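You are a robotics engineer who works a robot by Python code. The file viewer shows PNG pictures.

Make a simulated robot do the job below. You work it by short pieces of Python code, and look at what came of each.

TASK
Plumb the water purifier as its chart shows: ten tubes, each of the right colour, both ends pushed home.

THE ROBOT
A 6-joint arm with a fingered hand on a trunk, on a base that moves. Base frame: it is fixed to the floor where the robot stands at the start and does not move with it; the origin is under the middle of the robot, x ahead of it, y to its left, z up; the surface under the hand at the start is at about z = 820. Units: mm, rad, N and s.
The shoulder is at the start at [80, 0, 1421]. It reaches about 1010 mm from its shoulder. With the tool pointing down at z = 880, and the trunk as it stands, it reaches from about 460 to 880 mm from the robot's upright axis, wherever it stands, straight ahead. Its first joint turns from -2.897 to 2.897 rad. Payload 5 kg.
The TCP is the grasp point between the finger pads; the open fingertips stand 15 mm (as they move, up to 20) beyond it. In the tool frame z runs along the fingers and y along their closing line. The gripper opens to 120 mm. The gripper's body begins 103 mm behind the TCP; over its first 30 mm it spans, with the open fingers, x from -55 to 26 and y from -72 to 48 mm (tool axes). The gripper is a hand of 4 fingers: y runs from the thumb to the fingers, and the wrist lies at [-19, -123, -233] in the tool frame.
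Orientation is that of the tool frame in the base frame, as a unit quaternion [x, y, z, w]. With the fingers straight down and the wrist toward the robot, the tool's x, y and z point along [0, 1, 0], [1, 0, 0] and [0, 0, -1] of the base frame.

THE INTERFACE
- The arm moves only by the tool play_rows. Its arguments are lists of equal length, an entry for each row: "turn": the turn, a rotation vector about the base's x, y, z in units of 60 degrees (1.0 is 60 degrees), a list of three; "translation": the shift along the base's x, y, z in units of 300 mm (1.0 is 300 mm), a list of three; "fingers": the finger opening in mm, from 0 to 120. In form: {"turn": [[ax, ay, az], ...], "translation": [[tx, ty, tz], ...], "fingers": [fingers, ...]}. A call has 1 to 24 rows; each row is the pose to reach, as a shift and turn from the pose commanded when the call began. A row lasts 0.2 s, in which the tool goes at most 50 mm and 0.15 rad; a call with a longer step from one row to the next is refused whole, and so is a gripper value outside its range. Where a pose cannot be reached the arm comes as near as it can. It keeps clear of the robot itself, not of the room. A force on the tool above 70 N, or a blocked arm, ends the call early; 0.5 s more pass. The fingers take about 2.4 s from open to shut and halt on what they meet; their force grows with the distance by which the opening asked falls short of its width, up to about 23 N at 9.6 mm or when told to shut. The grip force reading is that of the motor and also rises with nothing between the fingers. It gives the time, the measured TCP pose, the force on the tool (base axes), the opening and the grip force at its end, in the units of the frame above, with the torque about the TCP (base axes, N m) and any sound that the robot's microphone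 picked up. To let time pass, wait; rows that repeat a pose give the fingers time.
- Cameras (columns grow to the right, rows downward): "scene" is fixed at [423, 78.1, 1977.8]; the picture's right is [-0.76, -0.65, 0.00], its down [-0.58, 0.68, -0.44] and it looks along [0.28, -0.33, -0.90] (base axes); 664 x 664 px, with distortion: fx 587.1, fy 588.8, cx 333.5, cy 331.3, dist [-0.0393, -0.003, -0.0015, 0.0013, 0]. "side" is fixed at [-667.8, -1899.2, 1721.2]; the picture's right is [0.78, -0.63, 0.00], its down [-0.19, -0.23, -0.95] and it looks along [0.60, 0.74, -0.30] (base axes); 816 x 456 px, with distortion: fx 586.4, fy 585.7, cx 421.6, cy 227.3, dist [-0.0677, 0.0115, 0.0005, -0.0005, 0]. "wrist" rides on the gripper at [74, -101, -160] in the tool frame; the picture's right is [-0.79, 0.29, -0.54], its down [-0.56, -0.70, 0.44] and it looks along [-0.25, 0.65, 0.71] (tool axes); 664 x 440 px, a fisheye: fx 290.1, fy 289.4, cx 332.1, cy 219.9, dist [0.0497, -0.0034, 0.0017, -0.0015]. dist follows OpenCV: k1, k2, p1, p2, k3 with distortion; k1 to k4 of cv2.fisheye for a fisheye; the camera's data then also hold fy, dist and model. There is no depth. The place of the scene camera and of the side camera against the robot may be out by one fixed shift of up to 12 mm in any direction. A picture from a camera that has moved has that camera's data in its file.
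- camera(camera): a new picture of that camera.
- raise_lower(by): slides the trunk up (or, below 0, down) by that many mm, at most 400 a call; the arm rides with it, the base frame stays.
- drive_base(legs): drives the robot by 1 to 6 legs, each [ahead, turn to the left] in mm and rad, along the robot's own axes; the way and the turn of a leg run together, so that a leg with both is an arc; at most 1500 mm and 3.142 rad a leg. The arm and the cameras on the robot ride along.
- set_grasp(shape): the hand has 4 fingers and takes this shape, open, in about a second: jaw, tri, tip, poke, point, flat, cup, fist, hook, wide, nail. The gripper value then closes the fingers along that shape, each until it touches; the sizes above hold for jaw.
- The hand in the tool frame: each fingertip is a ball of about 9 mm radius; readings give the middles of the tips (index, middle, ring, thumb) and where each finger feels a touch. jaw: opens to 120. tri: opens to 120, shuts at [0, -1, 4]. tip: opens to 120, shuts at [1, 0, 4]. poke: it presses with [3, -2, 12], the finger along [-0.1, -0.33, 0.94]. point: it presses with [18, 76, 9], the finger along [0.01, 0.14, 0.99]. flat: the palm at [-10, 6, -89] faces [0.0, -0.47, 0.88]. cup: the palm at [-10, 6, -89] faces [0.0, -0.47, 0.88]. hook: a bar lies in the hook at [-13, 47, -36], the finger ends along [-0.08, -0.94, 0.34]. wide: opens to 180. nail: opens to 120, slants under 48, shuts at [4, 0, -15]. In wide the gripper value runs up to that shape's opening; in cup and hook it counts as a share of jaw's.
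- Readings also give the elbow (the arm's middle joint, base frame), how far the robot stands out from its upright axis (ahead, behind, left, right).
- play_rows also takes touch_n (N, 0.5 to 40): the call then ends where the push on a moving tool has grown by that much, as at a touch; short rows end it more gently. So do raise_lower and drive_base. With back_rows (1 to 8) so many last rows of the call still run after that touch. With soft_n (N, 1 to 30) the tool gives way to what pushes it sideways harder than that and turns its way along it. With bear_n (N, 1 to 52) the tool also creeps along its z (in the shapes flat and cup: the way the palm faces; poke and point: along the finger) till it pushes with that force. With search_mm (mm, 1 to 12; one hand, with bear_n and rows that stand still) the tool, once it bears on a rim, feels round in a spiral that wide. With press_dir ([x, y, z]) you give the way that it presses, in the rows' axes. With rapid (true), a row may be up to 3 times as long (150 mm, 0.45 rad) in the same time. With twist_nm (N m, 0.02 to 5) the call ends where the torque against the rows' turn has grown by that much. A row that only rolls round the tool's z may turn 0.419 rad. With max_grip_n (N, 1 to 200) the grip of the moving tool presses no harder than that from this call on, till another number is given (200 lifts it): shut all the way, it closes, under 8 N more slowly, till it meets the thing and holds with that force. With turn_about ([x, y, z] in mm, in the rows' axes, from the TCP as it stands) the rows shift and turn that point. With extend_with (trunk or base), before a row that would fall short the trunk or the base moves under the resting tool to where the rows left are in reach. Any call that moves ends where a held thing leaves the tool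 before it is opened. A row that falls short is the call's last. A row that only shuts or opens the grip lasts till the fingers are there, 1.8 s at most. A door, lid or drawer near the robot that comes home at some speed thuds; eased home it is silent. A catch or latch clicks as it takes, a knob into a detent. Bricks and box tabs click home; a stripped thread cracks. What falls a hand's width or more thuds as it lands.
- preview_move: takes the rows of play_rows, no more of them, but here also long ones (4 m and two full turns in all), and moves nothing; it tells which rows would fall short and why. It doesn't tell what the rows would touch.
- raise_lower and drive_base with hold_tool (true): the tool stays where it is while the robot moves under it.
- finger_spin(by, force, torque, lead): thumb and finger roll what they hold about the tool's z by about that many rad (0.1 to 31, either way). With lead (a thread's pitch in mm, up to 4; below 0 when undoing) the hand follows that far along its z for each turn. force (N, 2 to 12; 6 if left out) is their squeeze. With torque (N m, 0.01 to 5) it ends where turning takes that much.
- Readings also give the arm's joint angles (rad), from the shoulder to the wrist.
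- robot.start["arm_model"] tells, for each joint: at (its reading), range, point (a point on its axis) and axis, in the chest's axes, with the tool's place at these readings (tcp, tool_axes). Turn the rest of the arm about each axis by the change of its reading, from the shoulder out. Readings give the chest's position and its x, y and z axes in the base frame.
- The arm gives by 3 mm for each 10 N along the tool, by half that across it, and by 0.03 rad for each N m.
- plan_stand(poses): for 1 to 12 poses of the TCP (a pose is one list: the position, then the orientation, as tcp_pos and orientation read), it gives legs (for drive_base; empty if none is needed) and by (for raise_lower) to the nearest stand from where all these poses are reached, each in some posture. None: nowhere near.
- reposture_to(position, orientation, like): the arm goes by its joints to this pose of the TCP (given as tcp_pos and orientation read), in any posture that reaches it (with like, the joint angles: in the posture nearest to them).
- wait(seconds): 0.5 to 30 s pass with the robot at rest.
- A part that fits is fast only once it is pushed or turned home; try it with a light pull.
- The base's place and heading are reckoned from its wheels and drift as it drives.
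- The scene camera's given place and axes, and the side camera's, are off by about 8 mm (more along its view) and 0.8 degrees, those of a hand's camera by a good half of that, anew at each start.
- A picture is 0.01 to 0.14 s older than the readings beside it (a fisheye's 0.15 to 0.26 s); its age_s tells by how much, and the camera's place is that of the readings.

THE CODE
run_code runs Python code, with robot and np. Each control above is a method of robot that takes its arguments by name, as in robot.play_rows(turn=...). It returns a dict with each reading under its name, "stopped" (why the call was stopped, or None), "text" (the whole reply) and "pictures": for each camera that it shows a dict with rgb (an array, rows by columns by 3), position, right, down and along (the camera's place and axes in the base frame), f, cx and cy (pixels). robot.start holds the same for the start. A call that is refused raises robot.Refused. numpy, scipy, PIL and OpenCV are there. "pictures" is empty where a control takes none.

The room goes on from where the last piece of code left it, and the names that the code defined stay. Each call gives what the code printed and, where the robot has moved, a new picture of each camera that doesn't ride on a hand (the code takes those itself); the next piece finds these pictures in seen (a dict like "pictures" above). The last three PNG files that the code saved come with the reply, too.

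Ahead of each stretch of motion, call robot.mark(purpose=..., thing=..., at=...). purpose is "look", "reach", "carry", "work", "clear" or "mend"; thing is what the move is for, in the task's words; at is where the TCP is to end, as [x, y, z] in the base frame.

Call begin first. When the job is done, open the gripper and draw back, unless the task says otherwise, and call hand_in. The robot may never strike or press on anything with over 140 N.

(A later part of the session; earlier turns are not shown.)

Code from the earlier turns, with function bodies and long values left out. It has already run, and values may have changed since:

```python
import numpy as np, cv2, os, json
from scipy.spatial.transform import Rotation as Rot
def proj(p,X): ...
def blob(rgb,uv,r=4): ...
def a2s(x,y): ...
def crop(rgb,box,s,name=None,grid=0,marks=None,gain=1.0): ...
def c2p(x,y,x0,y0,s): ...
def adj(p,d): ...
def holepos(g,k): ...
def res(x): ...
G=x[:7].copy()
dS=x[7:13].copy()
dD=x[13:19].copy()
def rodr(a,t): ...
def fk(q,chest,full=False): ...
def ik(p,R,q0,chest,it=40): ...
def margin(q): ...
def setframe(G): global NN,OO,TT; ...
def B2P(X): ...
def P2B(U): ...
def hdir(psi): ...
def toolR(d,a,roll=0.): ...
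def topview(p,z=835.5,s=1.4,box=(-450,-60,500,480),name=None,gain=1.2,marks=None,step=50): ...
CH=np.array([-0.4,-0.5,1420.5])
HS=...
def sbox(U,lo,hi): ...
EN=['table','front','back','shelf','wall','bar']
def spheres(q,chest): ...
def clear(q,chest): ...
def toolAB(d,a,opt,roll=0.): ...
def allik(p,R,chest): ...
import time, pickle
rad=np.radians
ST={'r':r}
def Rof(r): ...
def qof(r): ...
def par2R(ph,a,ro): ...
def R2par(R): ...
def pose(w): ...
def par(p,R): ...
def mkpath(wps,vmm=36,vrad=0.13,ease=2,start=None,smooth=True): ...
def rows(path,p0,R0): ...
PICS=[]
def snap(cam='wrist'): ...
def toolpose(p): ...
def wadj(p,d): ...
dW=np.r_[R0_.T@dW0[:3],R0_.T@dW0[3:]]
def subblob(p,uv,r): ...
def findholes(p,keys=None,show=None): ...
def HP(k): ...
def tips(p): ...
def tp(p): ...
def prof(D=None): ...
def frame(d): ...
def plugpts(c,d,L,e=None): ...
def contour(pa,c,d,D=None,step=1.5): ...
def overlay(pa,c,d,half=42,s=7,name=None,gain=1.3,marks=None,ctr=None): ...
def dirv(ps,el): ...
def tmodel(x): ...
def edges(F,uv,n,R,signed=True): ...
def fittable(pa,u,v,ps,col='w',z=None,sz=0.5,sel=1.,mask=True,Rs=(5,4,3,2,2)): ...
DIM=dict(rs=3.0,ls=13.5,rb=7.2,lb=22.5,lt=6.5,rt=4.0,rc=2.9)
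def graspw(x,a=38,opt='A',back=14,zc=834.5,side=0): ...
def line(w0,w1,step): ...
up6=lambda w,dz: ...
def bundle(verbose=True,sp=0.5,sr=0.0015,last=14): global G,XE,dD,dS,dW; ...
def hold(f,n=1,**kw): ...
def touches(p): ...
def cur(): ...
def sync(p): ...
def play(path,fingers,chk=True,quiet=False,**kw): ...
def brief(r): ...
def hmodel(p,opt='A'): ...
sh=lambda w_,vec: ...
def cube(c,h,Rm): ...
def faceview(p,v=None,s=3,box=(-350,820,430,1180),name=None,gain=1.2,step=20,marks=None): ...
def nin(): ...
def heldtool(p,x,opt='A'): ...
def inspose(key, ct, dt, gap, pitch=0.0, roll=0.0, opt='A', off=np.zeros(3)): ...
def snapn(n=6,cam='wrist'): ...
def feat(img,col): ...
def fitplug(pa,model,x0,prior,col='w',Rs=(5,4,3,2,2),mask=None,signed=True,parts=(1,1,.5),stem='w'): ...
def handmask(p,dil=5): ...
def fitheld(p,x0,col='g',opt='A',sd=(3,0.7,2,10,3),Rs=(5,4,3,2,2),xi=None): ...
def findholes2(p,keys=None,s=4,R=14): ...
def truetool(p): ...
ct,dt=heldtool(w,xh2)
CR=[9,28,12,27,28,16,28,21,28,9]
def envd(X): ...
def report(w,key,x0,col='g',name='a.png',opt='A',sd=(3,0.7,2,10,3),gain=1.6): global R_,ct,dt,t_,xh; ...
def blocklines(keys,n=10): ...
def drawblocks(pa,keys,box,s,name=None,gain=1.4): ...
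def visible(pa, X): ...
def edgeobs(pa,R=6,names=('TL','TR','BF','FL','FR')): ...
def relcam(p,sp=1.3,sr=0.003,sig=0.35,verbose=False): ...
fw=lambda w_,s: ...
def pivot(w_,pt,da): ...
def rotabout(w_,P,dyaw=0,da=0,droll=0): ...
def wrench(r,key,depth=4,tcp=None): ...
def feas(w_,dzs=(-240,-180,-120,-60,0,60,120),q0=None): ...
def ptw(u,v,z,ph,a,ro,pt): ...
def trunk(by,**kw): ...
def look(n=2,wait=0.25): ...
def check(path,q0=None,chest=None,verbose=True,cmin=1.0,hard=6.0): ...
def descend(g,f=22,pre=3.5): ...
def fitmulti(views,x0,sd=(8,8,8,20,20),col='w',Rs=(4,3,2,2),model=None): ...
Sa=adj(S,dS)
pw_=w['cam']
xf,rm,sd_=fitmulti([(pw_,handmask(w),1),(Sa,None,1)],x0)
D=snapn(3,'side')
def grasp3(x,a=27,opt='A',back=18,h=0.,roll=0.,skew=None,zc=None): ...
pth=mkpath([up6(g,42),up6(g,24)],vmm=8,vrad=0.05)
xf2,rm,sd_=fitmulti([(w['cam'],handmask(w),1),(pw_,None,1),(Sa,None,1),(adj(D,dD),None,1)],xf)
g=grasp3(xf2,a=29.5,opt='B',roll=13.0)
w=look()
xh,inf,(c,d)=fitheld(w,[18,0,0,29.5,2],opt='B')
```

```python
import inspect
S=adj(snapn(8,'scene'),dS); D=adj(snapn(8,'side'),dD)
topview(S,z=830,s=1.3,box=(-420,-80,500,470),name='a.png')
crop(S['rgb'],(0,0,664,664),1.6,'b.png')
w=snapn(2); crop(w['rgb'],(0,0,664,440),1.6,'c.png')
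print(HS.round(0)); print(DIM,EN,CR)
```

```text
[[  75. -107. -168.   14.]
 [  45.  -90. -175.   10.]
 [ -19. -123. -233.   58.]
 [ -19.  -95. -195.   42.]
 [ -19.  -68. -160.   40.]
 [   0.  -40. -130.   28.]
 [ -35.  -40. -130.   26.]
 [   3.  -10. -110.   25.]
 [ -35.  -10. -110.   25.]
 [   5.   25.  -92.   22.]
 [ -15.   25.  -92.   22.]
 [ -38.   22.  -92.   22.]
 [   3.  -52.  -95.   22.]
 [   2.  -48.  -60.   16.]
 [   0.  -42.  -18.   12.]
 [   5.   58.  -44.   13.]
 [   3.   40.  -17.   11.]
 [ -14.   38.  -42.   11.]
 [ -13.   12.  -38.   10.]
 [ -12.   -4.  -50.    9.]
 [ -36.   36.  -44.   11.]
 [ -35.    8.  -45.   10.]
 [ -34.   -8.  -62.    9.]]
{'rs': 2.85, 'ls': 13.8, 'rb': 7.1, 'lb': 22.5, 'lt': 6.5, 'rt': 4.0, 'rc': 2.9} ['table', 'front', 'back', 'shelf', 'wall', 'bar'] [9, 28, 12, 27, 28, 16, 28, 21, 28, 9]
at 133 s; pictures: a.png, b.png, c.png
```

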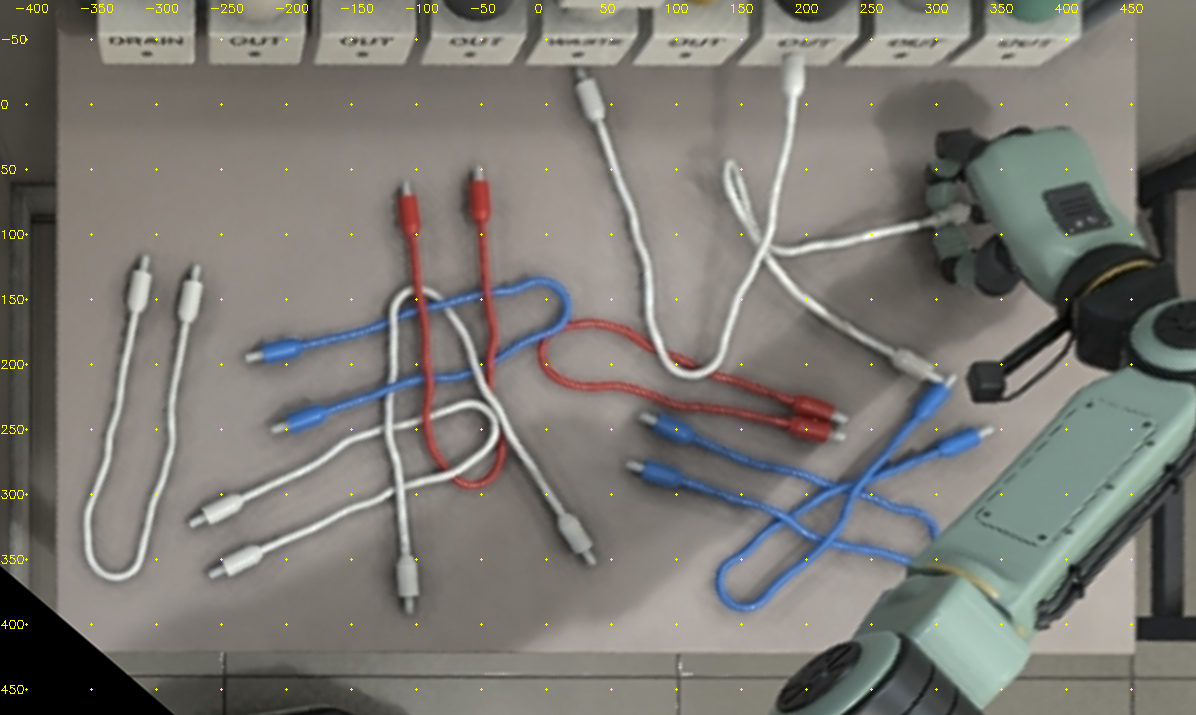

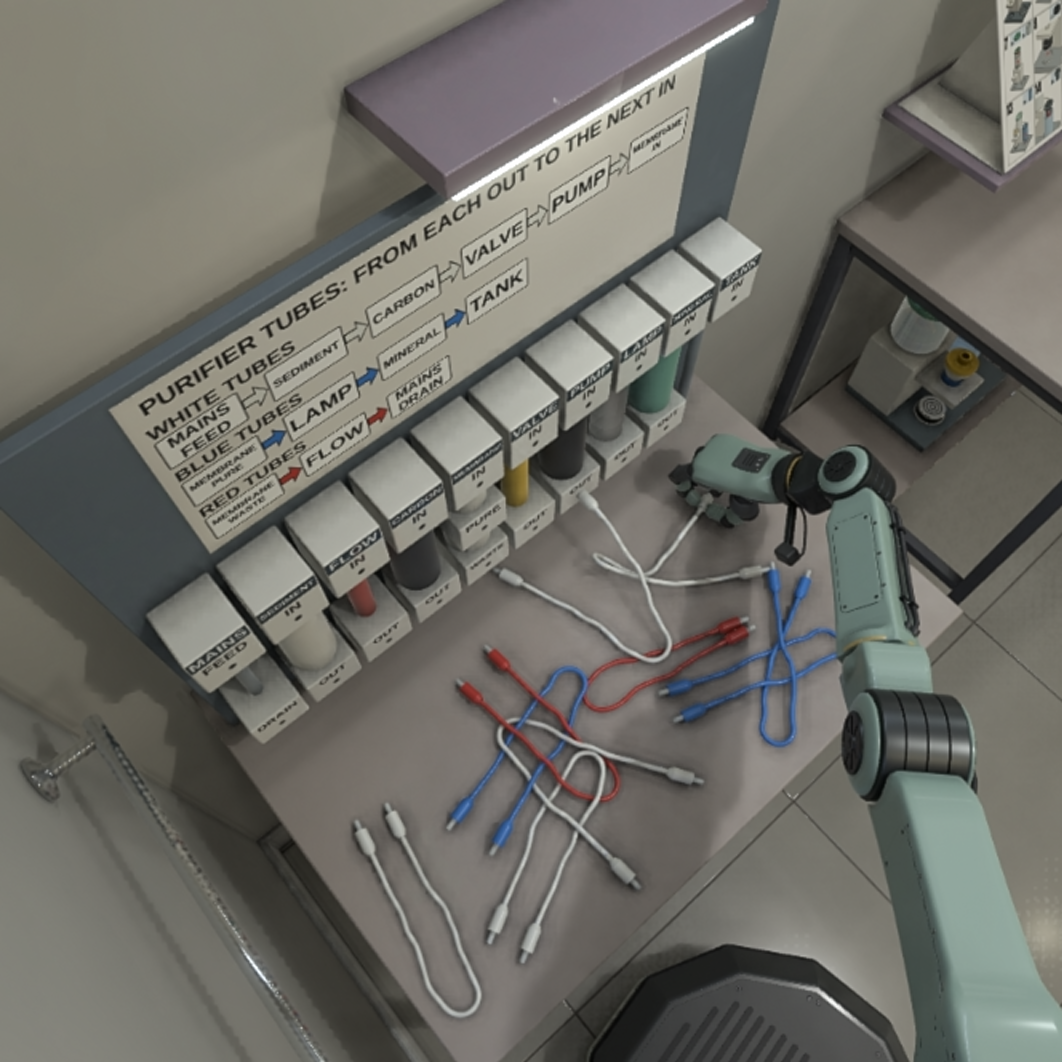

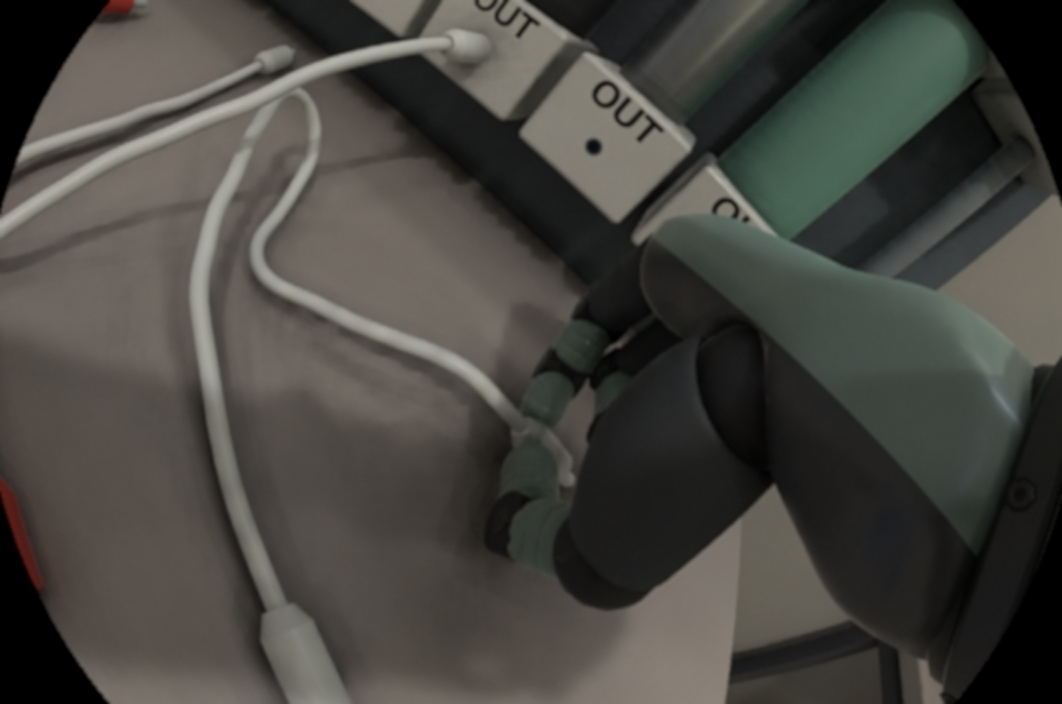

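```python
print(xh,ct,dt)
ct,dt=heldtool(w,xh,'B'); print(ct,dt)
tg=inspose('VALVE_B',ct,dt,18,opt='B'); print(tg, feas(tg))
c0=cur()
wps=[up6(c0,40),[350,115,900,130,-10,-5],[330,150,985,165,-22,0],[150,130,985,180,-27,0],fw(up6(tg,15),-50),tg]
pth=mkpath(wps,vmm=30); print(check(pth)); print(pth.round(0))
print(check([fw(tg,s) for s in (0,10,20,32,38)],q0=check(pth,verbose=False)[1]))
```

```text
[18.61 -0.07  0.08 26.95  1.68] [ 15.73  -1.44 -11.74] [ 0.85 -0.07  0.52]
[-12.45  -1.93  -6.75] [-0.89  0.03  0.45]
[ 78.12  32.46 898.06 178.17 -26.95   0.  ]  -240:m0.14j4c19q7=-1.9 -180:m0.22j4c19q7=-2.0 -120:m0.32j4c19q7=-2.1 -60:m0.44j4c19q7=-2.2 0:m0.28j2c19q7=-2.4 60:-- 120:--
rows 22 ik False margin (0.02, 4, 14) hard (28.4, 11, 'front', 21) fingers (12.6, 14, 'table', 0) dq 0.26 q_end [ 0.69  0.9   0.85  0.78 -1.67 -2.11]
(False, array([ 0.69,  0.9 ,  0.85,  0.78, -1.67, -2.11]))
[[304.  84. 834. 103.  -0. -10.]
 [307.  86. 853. 105.  -1. -10.]
 [319.  94. 874. 112.  -3.  -9.]
 [330. 102. 885. 119.  -6.  -7.]
 [338. 110. 896. 126.  -8.  -6.]
 [342. 117. 909. 133. -11.  -5.]
 [343. 124. 924. 140. -13.  -4.]
 [341. 131. 940. 146. -16.  -3.]
 [334. 138. 956. 153. -18.  -2.]
 [318. 142. 970. 160. -20.  -1.]
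 [292. 144. 980. 166. -22.  -0.]
 [263. 142. 984. 170. -24.  -0.]
 [234. 139. 985. 173. -25.   0.]
 [205. 135. 983. 175. -25.   0.]
 [177. 130. 979. 177. -26.   0.]
 [150. 122. 971. 179. -27.   0.]
 [125. 113. 959. 179. -27.   0.]
 [106. 100. 941. 179. -27.   0.]
 [ 91.  83. 923. 178. -27.   0.]
 [ 81.  59. 909. 178. -27.   0.]
 [ 78.  42. 901. 178. -27.   0.]
 [ 78.  32. 898. 178. -27.   0.]]
rows 5 ik True margin (0.34, 4, 0) hard (-1.9, 11, 'front', 4) fingers (-3.5, 17, 'front', 4) dq 0.13 q_end [ 0.66  1.09  0.47  0.78 -1.51 -2.23]
(False, array([ 0.66,  1.09,  0.47,  0.78, -1.51, -2.23]))
at 133 s; pictures: none, as the robot has not moved
```

```python
for ro in (-20,-12,-6,0,6,12,20):
    t0=inspose('VALVE_B',ct,dt,-14,roll=ro,opt='B'); print(ro,t0.round(1),end=' '); check([t0],q0=np.array([0.69,0.9,0.85,0.78,-1.67,-2.11]))
for ro in (0,8,-8):
  tg=inspose('VALVE_B',ct,dt,18,roll=ro,opt='B')
  wps=[up6(c0,40),[350,115,890,130,-8,-5],[330,140,950,160,-15,0],[160,105,950,172,-22,tg[5]],fw(up6(tg,12),-35),tg]
  pth=mkpath(wps,vmm=30); print(ro,end=' '); check(pth)
```

```text
-20 [ 82.3   0.5 898.  178.1 -27.6  20. ] rows 1 ik True margin (0.42, 4, 0) hard (-6.4, 11, 'front', 0) fingers (-13.0, 20, 'front', 0) dq 0.33 q_end [ 0.57  0.89  0.95  0.45 -1.59 -2.11]
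-12 [ 80.7   0.5 897.9 178.1 -27.3  12. ] rows 1 ik True margin (0.42, 4, 0) hard (-7.0, 11, 'front', 0) fingers (-6.2, 20, 'front', 0) dq 0.20 q_end [ 0.61  0.94  0.84  0.58 -1.58 -2.13]
-6 [ 79.4   0.5 897.9 178.2 -27.1   6. ] rows 1 ik True margin (0.44, 4, 0) hard (-4.5, 11, 'front', 0) fingers (-1.6, 20, 'front', 0) dq 0.13 q_end [ 0.64  0.98  0.72  0.68 -1.57 -2.15]
0 [ 78.2   0.5 898.1 178.2 -26.9   0. ] rows 1 ik True margin (0.46, 4, 0) hard (1.5, 11, 'front', 0) fingers (2.4, 17, 'front', 0) dq 0.29 q_end [ 0.67  1.05  0.56  0.78 -1.55 -2.2 ]
6 [ 77.    0.5 898.3 178.2 -26.8  -6. ] rows 1 ik False margin (0.08, 2, 0) hard (9.2, 11, 'front', 0) fingers (5.1, 18, 'front', 0) dq 0.73 q_end [ 0.69  1.23  0.12  0.88 -1.43 -2.37]
12 [ 75.8   0.5 898.8 178.1 -26.6 -12. ] rows 1 ik False margin (0.02, 2, 0) hard (19.9, 11, 'front', 0) fingers (12.0, 21, 'front', 0) dq 0.80 q_end [ 0.71  1.25  0.05  0.95 -1.47 -2.4 ]
20 [ 74.4   0.5 899.5 178.1 -26.3 -20. ] rows 1 ik False margin (0.02, 2, 0) hard (33.9, 11, 'front', 0) fingers (21.6, 20, 'front', 0) dq 0.80 q_end [ 0.74  1.22  0.05  1.04 -1.54 -2.39]
0 rows 20 ik False margin (-0.69, 2, 16) hard (28.4, 11, 'front', 19) fingers (12.7, 14, 'table', 0) dq 0.42 q_end [ 0.69  1.49 -0.43  0.86 -1.18 -2.63]
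8 rows 20 ik False margin (-0.56, 2, 15) hard (34.0, 11, 'front', 19) fingers (12.7, 14, 'table', 0) dq 0.45 q_end [ 0.72  1.38 -0.25  0.93 -1.34 -2.55]
-8 rows 20 ik False margin (-0.8, 2, 16) hard (25.4, 11, 'front', 19) fingers (12.7, 14, 'table', 0) dq 0.42 q_end [ 0.65  1.56 -0.57  0.79 -1.02 -2.66]
at 133 s; pictures: none, as the robot has not moved
```

```python
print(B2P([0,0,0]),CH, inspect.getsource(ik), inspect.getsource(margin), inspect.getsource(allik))
print([ (j['range']) for j in robot.start['arm_model']['joints']] if 'joints' in robot.start['arm_model'] else robot.start['arm_model'])
def trace(path,chest=None,q0=None):
    q=qof(ST['r']) if q0 is None else q0; ch=np.array(ST['r']['chest position']) if chest is None else chest
    for w_ in path:
        q,ok=ik(*pose(w_),q,ch); print(np.round(w_),ok,q.round(2))
trace(pth)
```

```text
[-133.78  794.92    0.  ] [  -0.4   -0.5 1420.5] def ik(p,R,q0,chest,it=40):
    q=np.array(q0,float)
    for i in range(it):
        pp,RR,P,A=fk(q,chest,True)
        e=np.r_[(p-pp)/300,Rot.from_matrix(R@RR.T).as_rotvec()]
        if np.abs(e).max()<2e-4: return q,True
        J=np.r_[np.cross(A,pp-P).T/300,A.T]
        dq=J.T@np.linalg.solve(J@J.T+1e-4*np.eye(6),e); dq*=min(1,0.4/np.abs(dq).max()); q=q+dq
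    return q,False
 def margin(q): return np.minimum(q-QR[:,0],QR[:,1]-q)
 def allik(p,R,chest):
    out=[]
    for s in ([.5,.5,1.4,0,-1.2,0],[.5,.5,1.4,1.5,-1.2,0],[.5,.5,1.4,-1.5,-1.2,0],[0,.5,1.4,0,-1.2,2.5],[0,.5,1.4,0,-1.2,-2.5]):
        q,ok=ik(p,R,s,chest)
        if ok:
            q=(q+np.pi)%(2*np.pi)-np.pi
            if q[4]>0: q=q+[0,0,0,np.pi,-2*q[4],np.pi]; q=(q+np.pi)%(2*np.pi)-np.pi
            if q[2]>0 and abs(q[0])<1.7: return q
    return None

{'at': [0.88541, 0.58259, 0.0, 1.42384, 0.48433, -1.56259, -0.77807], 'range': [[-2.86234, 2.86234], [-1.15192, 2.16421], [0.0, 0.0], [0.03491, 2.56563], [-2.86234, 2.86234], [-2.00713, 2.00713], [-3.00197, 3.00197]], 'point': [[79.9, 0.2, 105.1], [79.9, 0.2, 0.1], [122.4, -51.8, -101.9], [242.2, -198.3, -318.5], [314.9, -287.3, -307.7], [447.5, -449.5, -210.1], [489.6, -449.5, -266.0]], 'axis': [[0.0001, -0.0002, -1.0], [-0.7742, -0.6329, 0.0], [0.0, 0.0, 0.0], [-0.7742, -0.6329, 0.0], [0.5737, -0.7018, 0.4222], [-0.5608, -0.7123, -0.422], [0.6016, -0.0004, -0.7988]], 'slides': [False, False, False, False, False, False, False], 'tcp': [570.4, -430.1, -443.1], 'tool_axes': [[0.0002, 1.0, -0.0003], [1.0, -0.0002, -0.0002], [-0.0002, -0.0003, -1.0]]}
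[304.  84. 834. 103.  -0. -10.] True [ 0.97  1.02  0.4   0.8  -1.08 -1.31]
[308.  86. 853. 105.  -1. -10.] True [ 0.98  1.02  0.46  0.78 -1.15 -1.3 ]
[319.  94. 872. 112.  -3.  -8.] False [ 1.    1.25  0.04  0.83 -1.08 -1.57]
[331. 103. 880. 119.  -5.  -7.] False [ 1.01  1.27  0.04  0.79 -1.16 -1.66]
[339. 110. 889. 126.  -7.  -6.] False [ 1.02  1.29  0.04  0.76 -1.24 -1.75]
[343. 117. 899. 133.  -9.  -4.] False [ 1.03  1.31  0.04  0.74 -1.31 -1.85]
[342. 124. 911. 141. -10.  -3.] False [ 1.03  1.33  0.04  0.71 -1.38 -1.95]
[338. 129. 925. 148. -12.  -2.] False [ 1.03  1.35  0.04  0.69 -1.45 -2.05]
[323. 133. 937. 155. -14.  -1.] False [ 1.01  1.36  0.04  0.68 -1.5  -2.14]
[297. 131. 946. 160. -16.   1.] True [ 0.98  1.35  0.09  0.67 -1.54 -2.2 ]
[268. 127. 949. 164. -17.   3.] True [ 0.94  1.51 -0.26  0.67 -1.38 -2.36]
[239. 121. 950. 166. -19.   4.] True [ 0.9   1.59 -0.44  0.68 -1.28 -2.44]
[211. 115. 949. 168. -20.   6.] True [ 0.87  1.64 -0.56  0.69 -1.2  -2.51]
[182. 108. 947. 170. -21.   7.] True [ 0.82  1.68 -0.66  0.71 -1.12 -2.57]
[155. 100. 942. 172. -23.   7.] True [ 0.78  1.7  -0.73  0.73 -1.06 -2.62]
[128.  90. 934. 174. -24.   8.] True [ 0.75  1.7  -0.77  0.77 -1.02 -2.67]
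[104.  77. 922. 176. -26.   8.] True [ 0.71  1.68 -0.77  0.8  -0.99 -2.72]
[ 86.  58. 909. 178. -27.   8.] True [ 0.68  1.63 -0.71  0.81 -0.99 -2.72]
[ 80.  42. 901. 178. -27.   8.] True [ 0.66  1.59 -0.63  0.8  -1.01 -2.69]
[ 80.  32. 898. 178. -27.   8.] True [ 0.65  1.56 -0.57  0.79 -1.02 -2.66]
at 133 s; pictures: none, as the robot has not moved
```

```python
ch0=np.array(ST['r']['chest position'])
for dz in (-40,-60,-80):
  for ro in (4,7):
    tg=inspose('VALVE_B',ct,dt,18,roll=ro,opt='B')
    print(dz,ro,end=' '); check([fw(tg,s) for s in (-30,0,10,20,32,38)],q0=np.array([0.69,0.9,0.85,0.78,-1.67,-2.11]),chest=ch0+[0,0,dz])
tg=inspose('VALVE_B',ct,dt,18,roll=5,opt='B')
mid=np.array([95,85,965,174,-18,-2.])
wps=[up6(c0,45),[280,135,920,122,-4,-3],[200,140,965,155,-12,0],mid]
pth=mkpath(wps,vmm=30); ok,q=check(pth); trace(pth)
p2=mkpath([tg],start=up6(mid,-55),vmm=20); check(p2,q0=q,chest=ch0+[0,0,-55])
```

```text
-40 4 rows 6 ik True margin (0.2, 4, 0) hard (3.8, 11, 'front', 5) fingers (-2.8, 18, 'front', 5) dq 0.19 q_end [ 0.68  1.12  0.49  0.84 -1.58 -2.18]
-40 7 rows 6 ik True margin (0.2, 4, 0) hard (6.3, 11, 'front', 5) fingers (-2.8, 18, 'front', 5) dq 0.19 q_end [ 0.69  1.2   0.3   0.88 -1.54 -2.25]
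-60 4 rows 6 ik True margin (0.17, 4, 0) hard (3.8, 11, 'front', 5) fingers (-2.8, 18, 'front', 5) dq 0.22 q_end [ 0.68  1.12  0.56  0.84 -1.63 -2.13]
-60 7 rows 6 ik True margin (0.18, 4, 0) hard (6.3, 11, 'front', 5) fingers (-2.8, 18, 'front', 5) dq 0.19 q_end [ 0.69  1.16  0.44  0.88 -1.6  -2.17]
-80 4 rows 6 ik True margin (0.14, 4, 0) hard (3.8, 11, 'front', 5) fingers (-2.8, 18, 'front', 5) dq 0.25 q_end [ 0.68  1.12  0.61  0.84 -1.66 -2.09]
-80 7 rows 6 ik True margin (0.15, 4, 0) hard (6.2, 11, 'front', 5) fingers (-2.8, 18, 'front', 5) dq 0.20 q_end [ 0.69  1.15  0.52  0.89 -1.65 -2.12]
rows 14 ik True margin (0.08, 4, 11) hard (55.6, 11, 'front', 0) fingers (12.8, 14, 'table', 0) dq 0.14 q_end [ 0.74  0.91  1.06  0.8  -1.92 -1.84]
[303.  84. 834. 103.  -0. -10.] True [ 0.97  1.01  0.42  0.8  -1.08 -1.3 ]
[302.  87. 853. 104.  -0. -10.] True [ 0.97  0.97  0.56  0.76 -1.17 -1.24]
[297.  98. 880. 108.  -1.  -8.] True [ 0.98  0.95  0.7   0.72 -1.31 -1.21]
[288. 115. 901. 115.  -3.  -6.] True [ 0.98  0.93  0.81  0.69 -1.45 -1.25]
[276. 127. 916. 122.  -4.  -4.] True [ 0.97  0.92  0.88  0.68 -1.57 -1.31]
[262. 134. 929. 129.  -6.  -3.] True [ 0.96  0.92  0.95  0.68 -1.66 -1.38]
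[245. 137. 939. 136.  -7.  -2.] True [ 0.94  0.91  1.    0.69 -1.74 -1.45]
[227. 137. 949. 143.  -9.  -1.] True [ 0.92  0.9   1.04  0.7  -1.81 -1.53]
[203. 132. 956. 151. -11.  -1.] True [ 0.89  0.9   1.07  0.72 -1.86 -1.6 ]
[176. 123. 961. 158. -13.  -1.] True [ 0.85  0.89  1.09  0.74 -1.9  -1.67]
[148. 111. 963. 164. -15.  -1.] True [ 0.81  0.89  1.1   0.76 -1.92 -1.73]
[121.  98. 965. 169. -16.  -2.] True [ 0.77  0.9   1.09  0.78 -1.92 -1.78]
[104.  90. 965. 172. -17.  -2.] True [ 0.75  0.9   1.07  0.79 -1.93 -1.82]
[ 95.  85. 965. 174. -18.  -2.] True [ 0.74  0.91  1.06  0.8  -1.92 -1.84]
rows 5 ik True margin (0.1, 4, 0) hard (31.6, 11, 'front', 4) fingers (20.5, 20, 'front', 4) dq 0.06 q_end [ 0.71  0.96  0.87  0.87 -1.75 -2.03]
at 133 s; pictures: none, as the robot has not moved
```

```python
robot.mark(purpose='carry',thing='white tube, end for VALVE OUT',at=P2B(tg[:3]).round().tolist())
r=play(pth,0)
w=snapn(1); crop(w['rgb'],(0,0,664,440),1.4,'c.png')
S=adj(snapn(4,'scene'),dS); topview(S,z=830,s=1.1,box=(-420,-80,500,470),name='a.png')
xh2,inf,(c,d)=fitheld(w,xh,opt='B'); print(xh2,inf['rms']); overlay(wadj(w,dW),c,d,name='b.png',gain=1.8)
```

```text
rows 14 ik True margin (0.08, 4, 11) hard (55.6, 11, 'front', 0) fingers (12.8, 14, 'table', 0) dq 0.14 q_end [ 0.74  0.91  1.06  0.8  -1.92 -1.84]
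t136.5 at [ 94.9  84.9 967.1 173.5 -18.6  -2. ] F [ 0.5 -1.  -0.7] gap 6.8 grip 23.2 tips [5.1, 10.9, -13.8] [3.2, -16.5, -16.6] touch [[3.0, 6.1, -10.9], None, None, [2.4, -9.4, -13.0]] {'stops so far': '1, the hardest at 90 N'}
[17.27 -0.09  0.38 18.95  1.81] 0.94
at 136 s; pictures: scene, side, c.png, a.png, b.png
```

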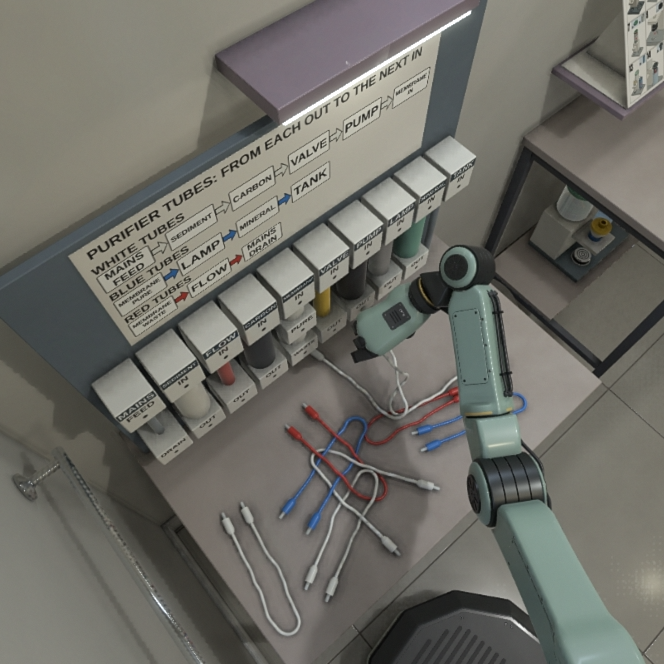

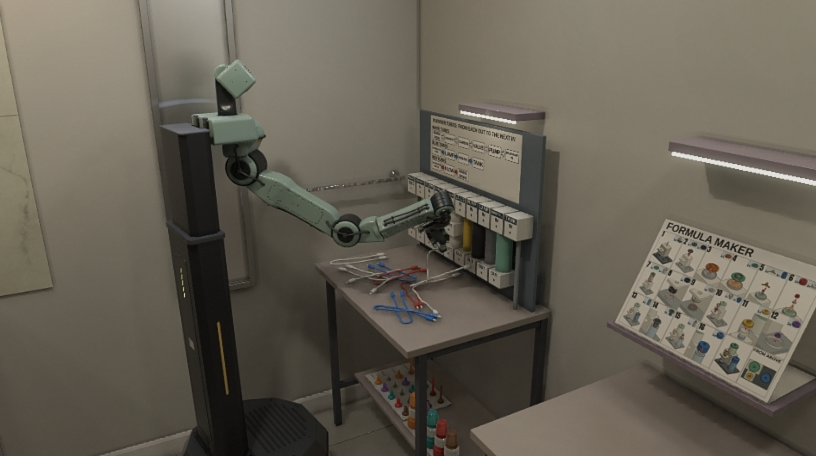

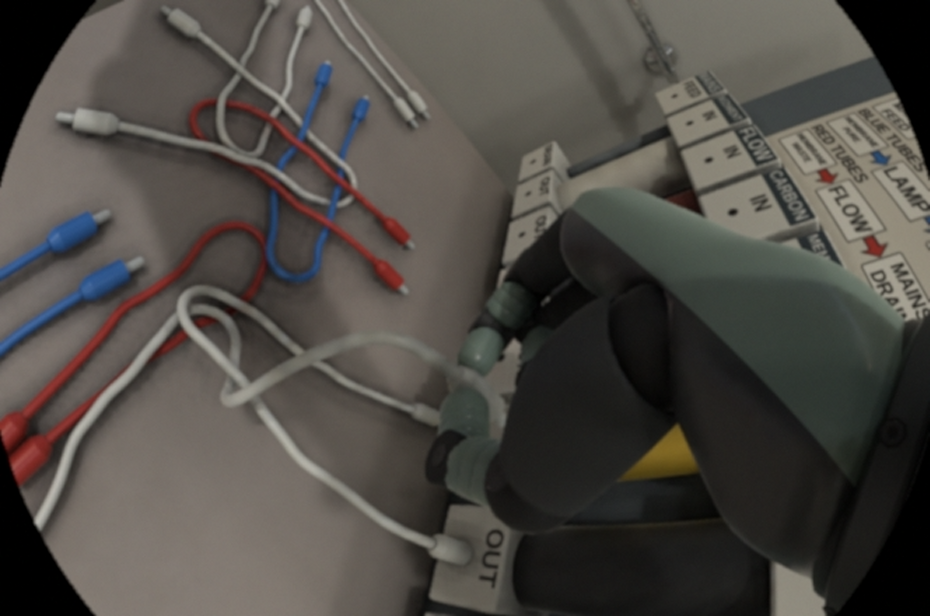

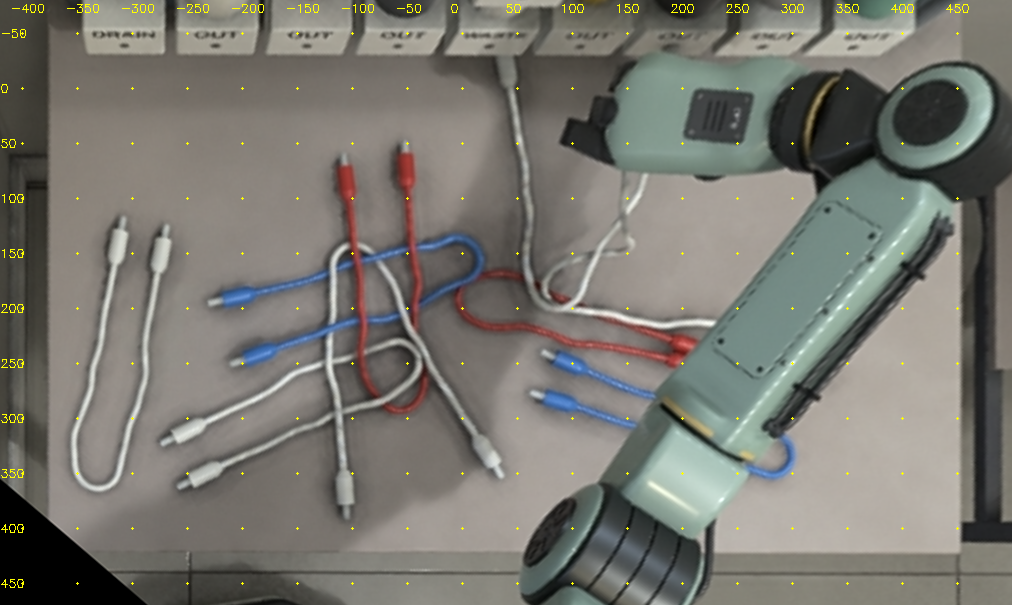

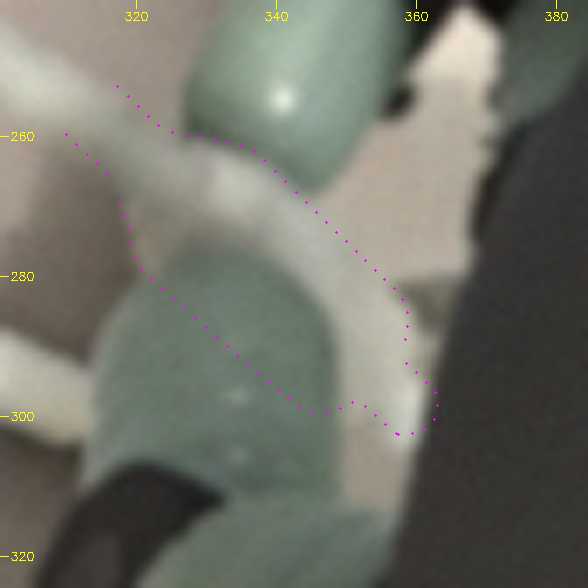

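```python
time.sleep(0.3); w=snapn(6)
xh2,inf,(c,d)=fitheld(w,xh,opt='B'); print(xh2,inf['rms'],inf['W']); overlay(wadj(w,dW),c,d,name='b.png',gain=1.8,half=50)
crop(w['rgb'],(280,220,390,330),7,'a.png',gain=1.8,grid=20)
crop(PICS[-4]['rgb'],(280,220,390,330),7,'c.png',gain=1.8,grid=20); print(PICS[-4]['r']['time'])
```

```text
[18.15 -0.18  0.68 20.42  1.79] 0.61 16.0
133.2
at 136 s; pictures: b.png, a.png, c.png
```

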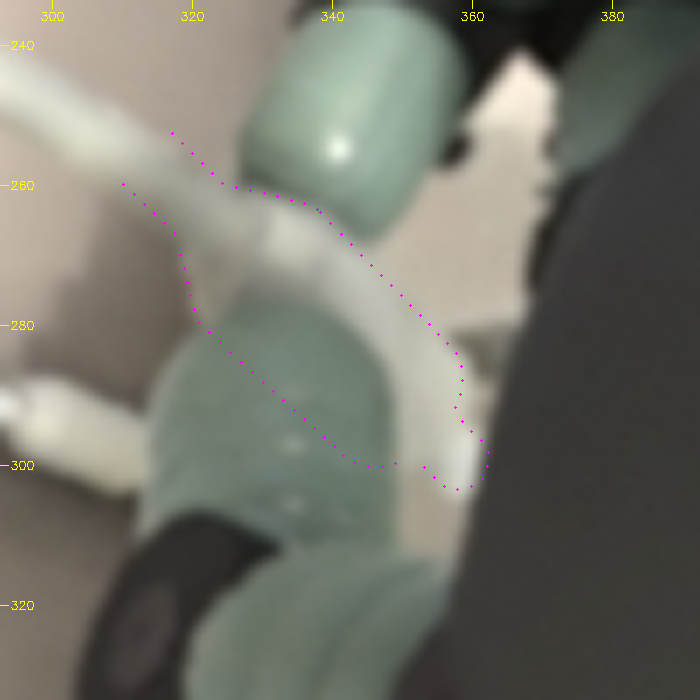

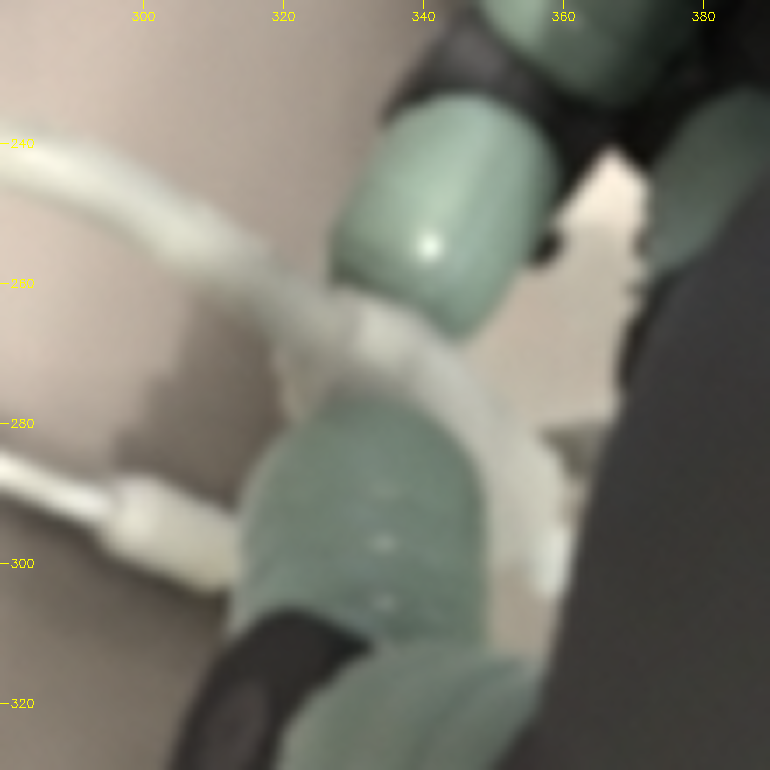

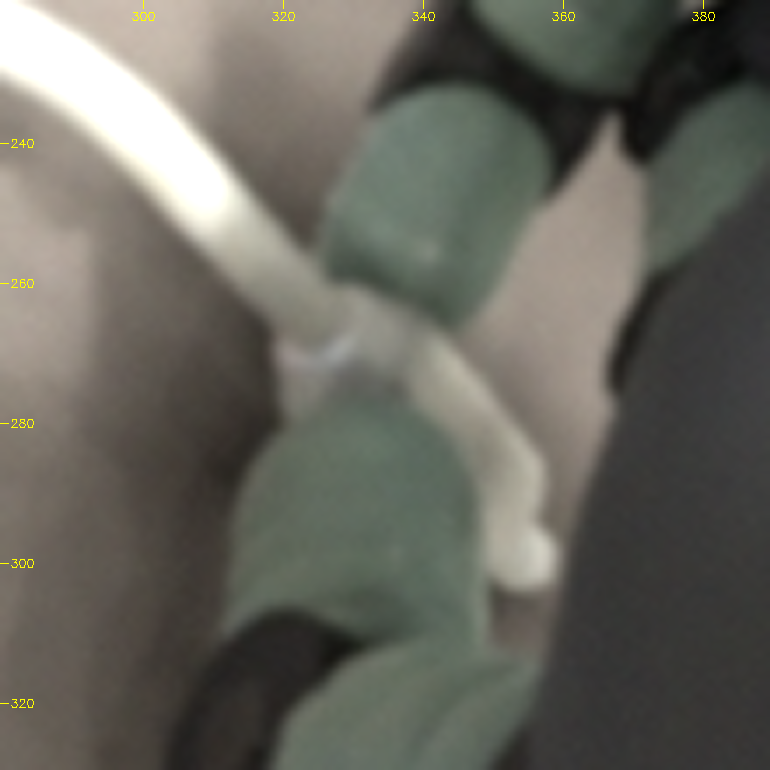

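```python
xh=xh2; ct,dt=heldtool(w,xh,'B'); print(ct,dt)
for dz in (-55,-80):
 for ro in (5,9,13,17):
    t0=inspose('VALVE_B',ct,dt,18,roll=ro,opt='B'); print(dz,ro,t0.round(1),end=' '); check([fw(t0,s) for s in (-20,0,15,32,35)],q0=np.array([0.69,0.9,0.85,0.78,-1.67,-2.11]),chest=ch0+[0,0,dz])
```

```text
[-12.62  -2.41  -8.23] [-0.94  0.03  0.35]
-55 5 [ 76.5  33.3 897.9 178.  -20.3  -5. ] rows 5 ik False margin (0.17, 4, 0) hard (4.1, 11, 'front', 4) fingers (4.7, 20, 'front', 3) dq 0.18 q_end [ 0.67  1.12  0.56  0.8  -1.71 -2.05]
-55 9 [ 75.7  33.3 898.2 178.  -20.1  -9. ] rows 5 ik False margin (0.09, 2, 3) hard (7.9, 11, 'front', 4) fingers (4.6, 21, 'front', 4) dq 0.36 q_end [ 0.68  1.31  0.13  0.85 -1.57 -2.22]
-55 13 [ 74.9  33.3 898.5 178.  -20.  -13. ] rows 5 ik False margin (0.2, 4, 0) hard (18.5, 11, 'front', 4) fingers (16.7, 21, 'front', 4) dq 0.27 q_end [ 0.7   1.1   0.56  0.91 -1.75 -2.03]
-55 17 [ 74.2  33.3 898.9 178.  -19.9 -17. ] rows 5 ik False margin (0.21, 4, 0) hard (25.7, 11, 'front', 4) fingers (23.6, 21, 'front', 4) dq 0.31 q_end [ 0.71  1.09  0.56  0.97 -1.77 -2.02]
-80 5 [ 76.5  33.3 897.9 178.  -20.3  -5. ] rows 5 ik False margin (0.14, 4, 0) hard (2.4, 11, 'front', 4) fingers (0.4, 17, 'front', 3) dq 0.32 q_end [ 0.67  1.16  0.54  0.8  -1.72 -2.03]
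-80 9 [ 75.7  33.3 898.2 178.  -20.1  -9. ] rows 5 ik False margin (0.15, 4, 0) hard (7.5, 11, 'front', 4) fingers (3.7, 21, 'front', 4) dq 0.38 q_end [ 0.68  1.31  0.19  0.85 -1.62 -2.17]
-80 13 [ 74.9  33.3 898.5 178.  -20.  -13. ] rows 5 ik False margin (0.04, 2, 2) hard (13.4, 11, 'front', 4) fingers (6.5, 21, 'front', 4) dq 0.44 q_end [ 0.7   1.35  0.08  0.9  -1.61 -2.21]
-80 17 [ 74.2  33.3 898.9 178.  -19.9 -17. ] rows 5 ik False margin (0.17, 4, 0) hard (19.5, 11, 'front', 4) fingers (11.8, 21, 'front', 4) dq 0.42 q_end [ 0.71  1.27  0.22  0.96 -1.69 -2.14]
at 136 s; pictures: none, as the robot has not moved
```

```python
S=adj(snapn(8,'scene'),dS); D=adj(snapn(8,'side'),dD)
print(np.degrees(G[2]), robot.start['stands out'], ST['r']['stands out'])
th=np.linspace(0,2*np.pi,36,endpoint=False)
def circ(R,z): return np.c_[R*np.cos(th),R*np.sin(th),np.full(36,z)]
crop(D['rgb'],(140,330,480,456),3.2,'a.png',gain=2.2,marks=[tuple(x) for x in proj(D,circ(338,200))],grid=20)
topview(S,z=200,s=1.0,box=(-620,300,400,1000),name='b.png',gain=2.0,step=100,marks=B2P(circ(338,200)))
print(robot.plan_stand(poses=[list(P2B(t0[:3]))+list(Rot.from_matrix(par2R(*t0[3:])).as_quat()) for t0 in [inspose('VALVE_B',ct,dt,-22,roll=12,opt='B')]])['text'])
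```

```text
-9.24257305887108 [662.0, 296.0, 338.0, 505.0] [708.0, 296.0, 338.0, 515.0]
legs: [[0.0, -0.785], [212.1, 0.0], [0.0, 0.785]]
by: 0.0
at 136 s; pictures: scene, side, a.png, b.png
```

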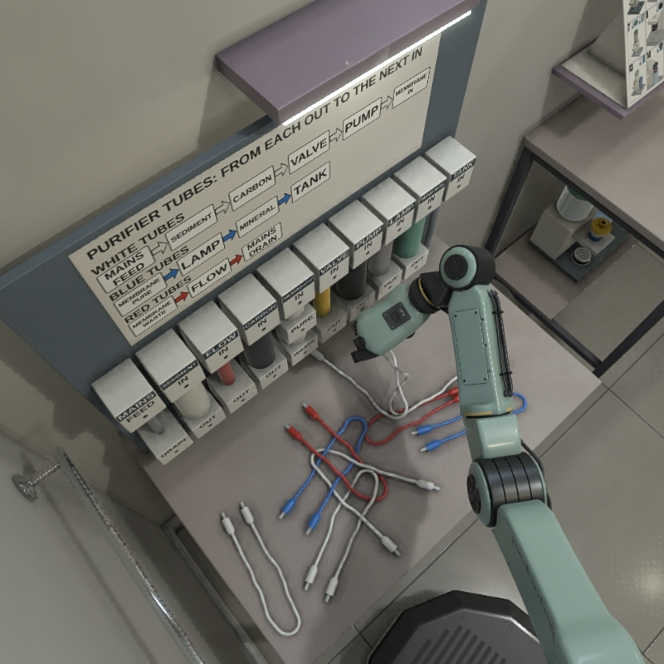

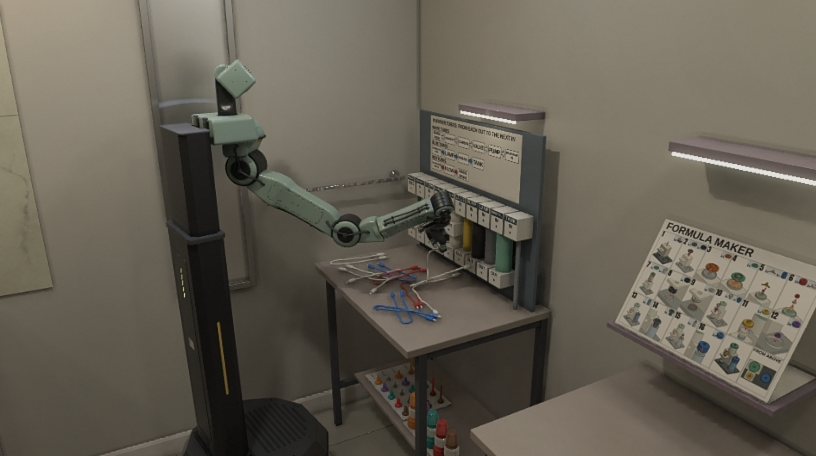

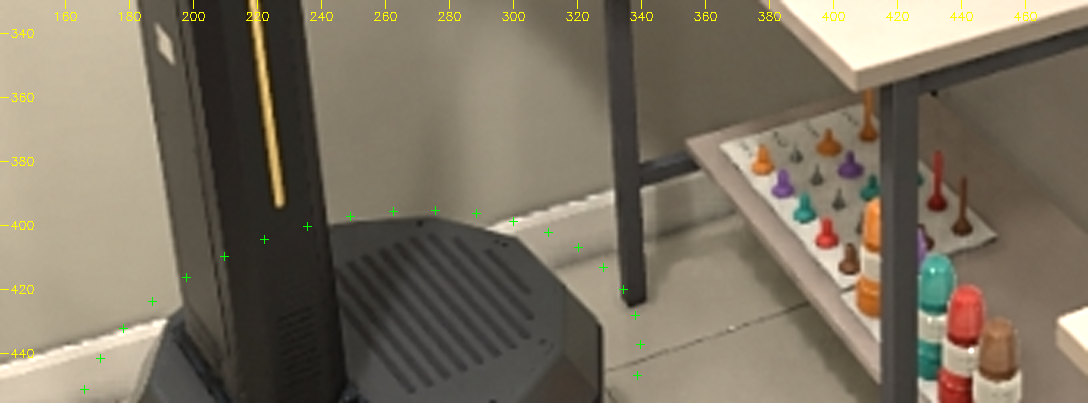

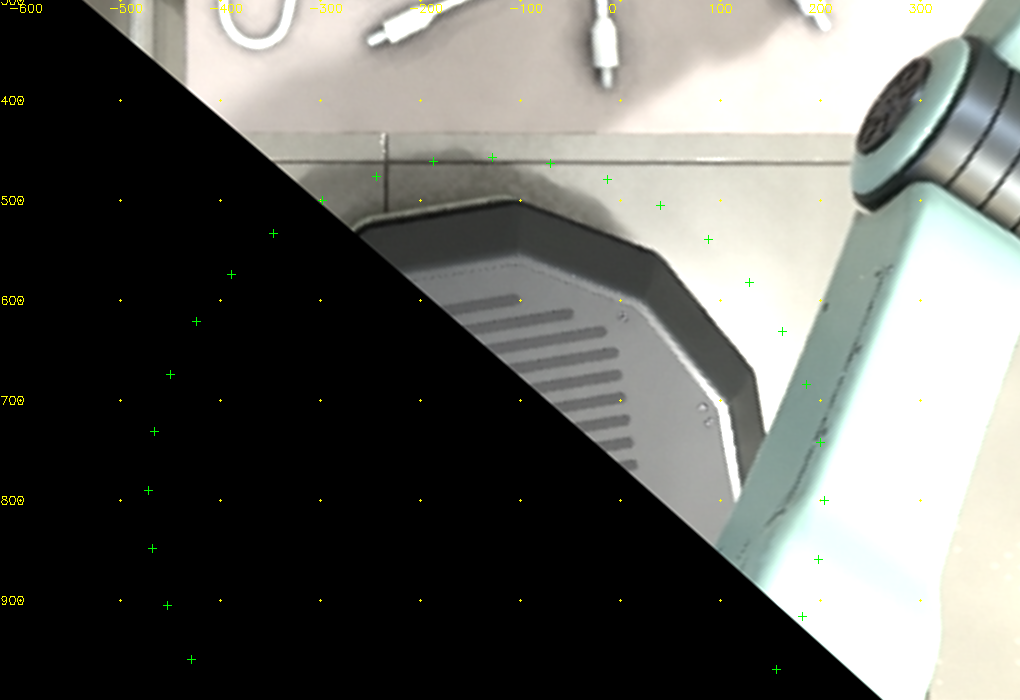

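```python
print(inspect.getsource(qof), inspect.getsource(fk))
ctA=np.array([19.5,-2.4,-7.5]); dtA=np.array([np.cos(rad(27)),-0.06,np.sin(rad(27))]); dtA/=np.linalg.norm(dtA)
ctB=np.array([-12.5,-2.0,-7.]); dtB=np.array([-np.cos(rad(24)),0.03,np.sin(rad(24))]); dtB/=np.linalg.norm(dtB)
KP={}
for k in ['MAINS_T','SED_T','CARB_T','MEM_T','PUMP_T','MIN_T','TANK_T','MEM_M','MAINS_B','SED_B','FLOW_B','MEM_B','LAMP_B','MIN_B']:
    ro=25 if k[:3] in('MAI','SED') else 0
    KP[k+'A']=[inspose(k,ctA,dtA,g_,roll=ro) for g_ in (40,-21)]
for k in ['MAINS_B','FLOW_B','MEM_B','VALVE_B','LAMP_B']:
    KP[k+'B']=[inspose(k,ctB,dtB,g_,opt='B',roll=10 if k=='VALVE_B' else 0) for g_ in (40,-21)]
for n_,(u,v,ps,o) in dict(R1=(220,245,-100,'B'),R1A=(220,245,-95,'A'),B1=(80,260,70,'A'),B2a=(308,217,-35,'A'),B2b=(330,258,-68,'A'),W3a=(30,340,-148,'B'),W4=(-250,335,115,'A'),W4B=(-250,335,115-360,'B'),B3=(-205,220,106,'A'),R2=(-80,65,0,'A'),W5=(-269,138,-7,'A'),W5B=(-309,130,-8,'B')).items():
    g_=graspw([u,v,827,ps,0],a=27,opt=o,back=18,zc=830); KP[n_]=[g_,up6(g_,70)]
def eqchest(u,v,hd):
    h=G[2]+rad(hd); p=P2B([u,v,0]); return np.array([p[0]+79.9*np.cos(h)-79.9,p[1]+79.9*np.sin(h),1420.5])
dzs=np.arange(-240,141,20)
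def rng(ws,ch):
    ok=[]
    for dz in dzs:
        g=True
        for w_ in ws:
            q=allik(*pose(w_),ch+[0,0,dz])
            if q is None: g=False;break
            m=margin(q); m[2]-=0.15
            if m.min()<0.1: g=False;break
        ok.append(g)
    ok=np.array(ok); return f'{dzs[ok].min():4d}..{dzs[ok].max():4d}' if ok.any() else '    --    '
C={'now':CH,'arc':eqchest(-123,752,-37),'turn':eqchest(-134,795,-37),'mid':eqchest(-50,775,0),'arc2':eqchest(-120,770,-55)}
print('          ',list(C))
for k,ws in KP.items(): print(f'{k:10s}',' | '.join(rng(ws,c) for c in C.values()))
```

```text
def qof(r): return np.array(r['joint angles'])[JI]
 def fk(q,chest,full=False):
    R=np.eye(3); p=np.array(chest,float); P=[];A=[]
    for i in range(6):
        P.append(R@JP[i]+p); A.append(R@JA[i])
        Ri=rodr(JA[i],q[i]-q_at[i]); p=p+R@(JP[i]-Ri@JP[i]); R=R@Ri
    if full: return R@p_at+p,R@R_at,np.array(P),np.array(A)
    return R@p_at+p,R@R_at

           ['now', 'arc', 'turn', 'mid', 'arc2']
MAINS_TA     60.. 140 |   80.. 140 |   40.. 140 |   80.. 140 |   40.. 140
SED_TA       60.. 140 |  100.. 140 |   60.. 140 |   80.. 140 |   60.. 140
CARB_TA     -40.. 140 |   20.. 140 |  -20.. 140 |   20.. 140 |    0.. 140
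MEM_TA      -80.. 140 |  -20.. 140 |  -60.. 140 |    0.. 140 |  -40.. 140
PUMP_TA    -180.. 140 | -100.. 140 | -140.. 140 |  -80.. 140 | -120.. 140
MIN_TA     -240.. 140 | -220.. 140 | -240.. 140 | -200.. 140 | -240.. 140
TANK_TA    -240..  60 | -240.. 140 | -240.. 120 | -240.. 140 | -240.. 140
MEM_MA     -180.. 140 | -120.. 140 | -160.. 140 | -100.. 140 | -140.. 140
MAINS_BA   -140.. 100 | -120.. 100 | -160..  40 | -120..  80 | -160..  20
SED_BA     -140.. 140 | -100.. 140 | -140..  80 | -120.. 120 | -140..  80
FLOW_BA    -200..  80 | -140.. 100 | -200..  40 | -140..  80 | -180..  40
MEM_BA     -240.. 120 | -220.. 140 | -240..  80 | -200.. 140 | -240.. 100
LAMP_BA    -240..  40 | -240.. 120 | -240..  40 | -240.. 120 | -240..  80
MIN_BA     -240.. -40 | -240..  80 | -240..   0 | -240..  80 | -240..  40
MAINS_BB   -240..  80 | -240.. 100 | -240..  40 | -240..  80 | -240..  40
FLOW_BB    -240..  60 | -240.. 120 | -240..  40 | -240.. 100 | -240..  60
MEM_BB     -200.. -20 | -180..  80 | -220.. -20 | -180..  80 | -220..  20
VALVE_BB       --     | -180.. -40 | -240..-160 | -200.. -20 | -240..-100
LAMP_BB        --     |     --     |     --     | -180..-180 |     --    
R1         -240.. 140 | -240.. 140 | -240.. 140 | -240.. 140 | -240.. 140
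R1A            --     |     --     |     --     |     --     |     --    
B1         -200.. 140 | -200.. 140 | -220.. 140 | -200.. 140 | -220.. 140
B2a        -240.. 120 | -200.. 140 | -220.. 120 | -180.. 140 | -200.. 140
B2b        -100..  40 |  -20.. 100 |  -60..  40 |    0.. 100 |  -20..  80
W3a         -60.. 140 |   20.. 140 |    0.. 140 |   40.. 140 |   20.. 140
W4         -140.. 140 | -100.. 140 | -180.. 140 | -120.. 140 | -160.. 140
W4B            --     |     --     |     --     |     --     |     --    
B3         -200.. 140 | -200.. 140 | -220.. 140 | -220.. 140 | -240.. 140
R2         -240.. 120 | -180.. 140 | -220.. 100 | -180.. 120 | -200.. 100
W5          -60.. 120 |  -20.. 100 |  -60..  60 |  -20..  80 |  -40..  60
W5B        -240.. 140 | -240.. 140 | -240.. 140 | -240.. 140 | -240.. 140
at 136 s; pictures: none, as the robot has not moved
```

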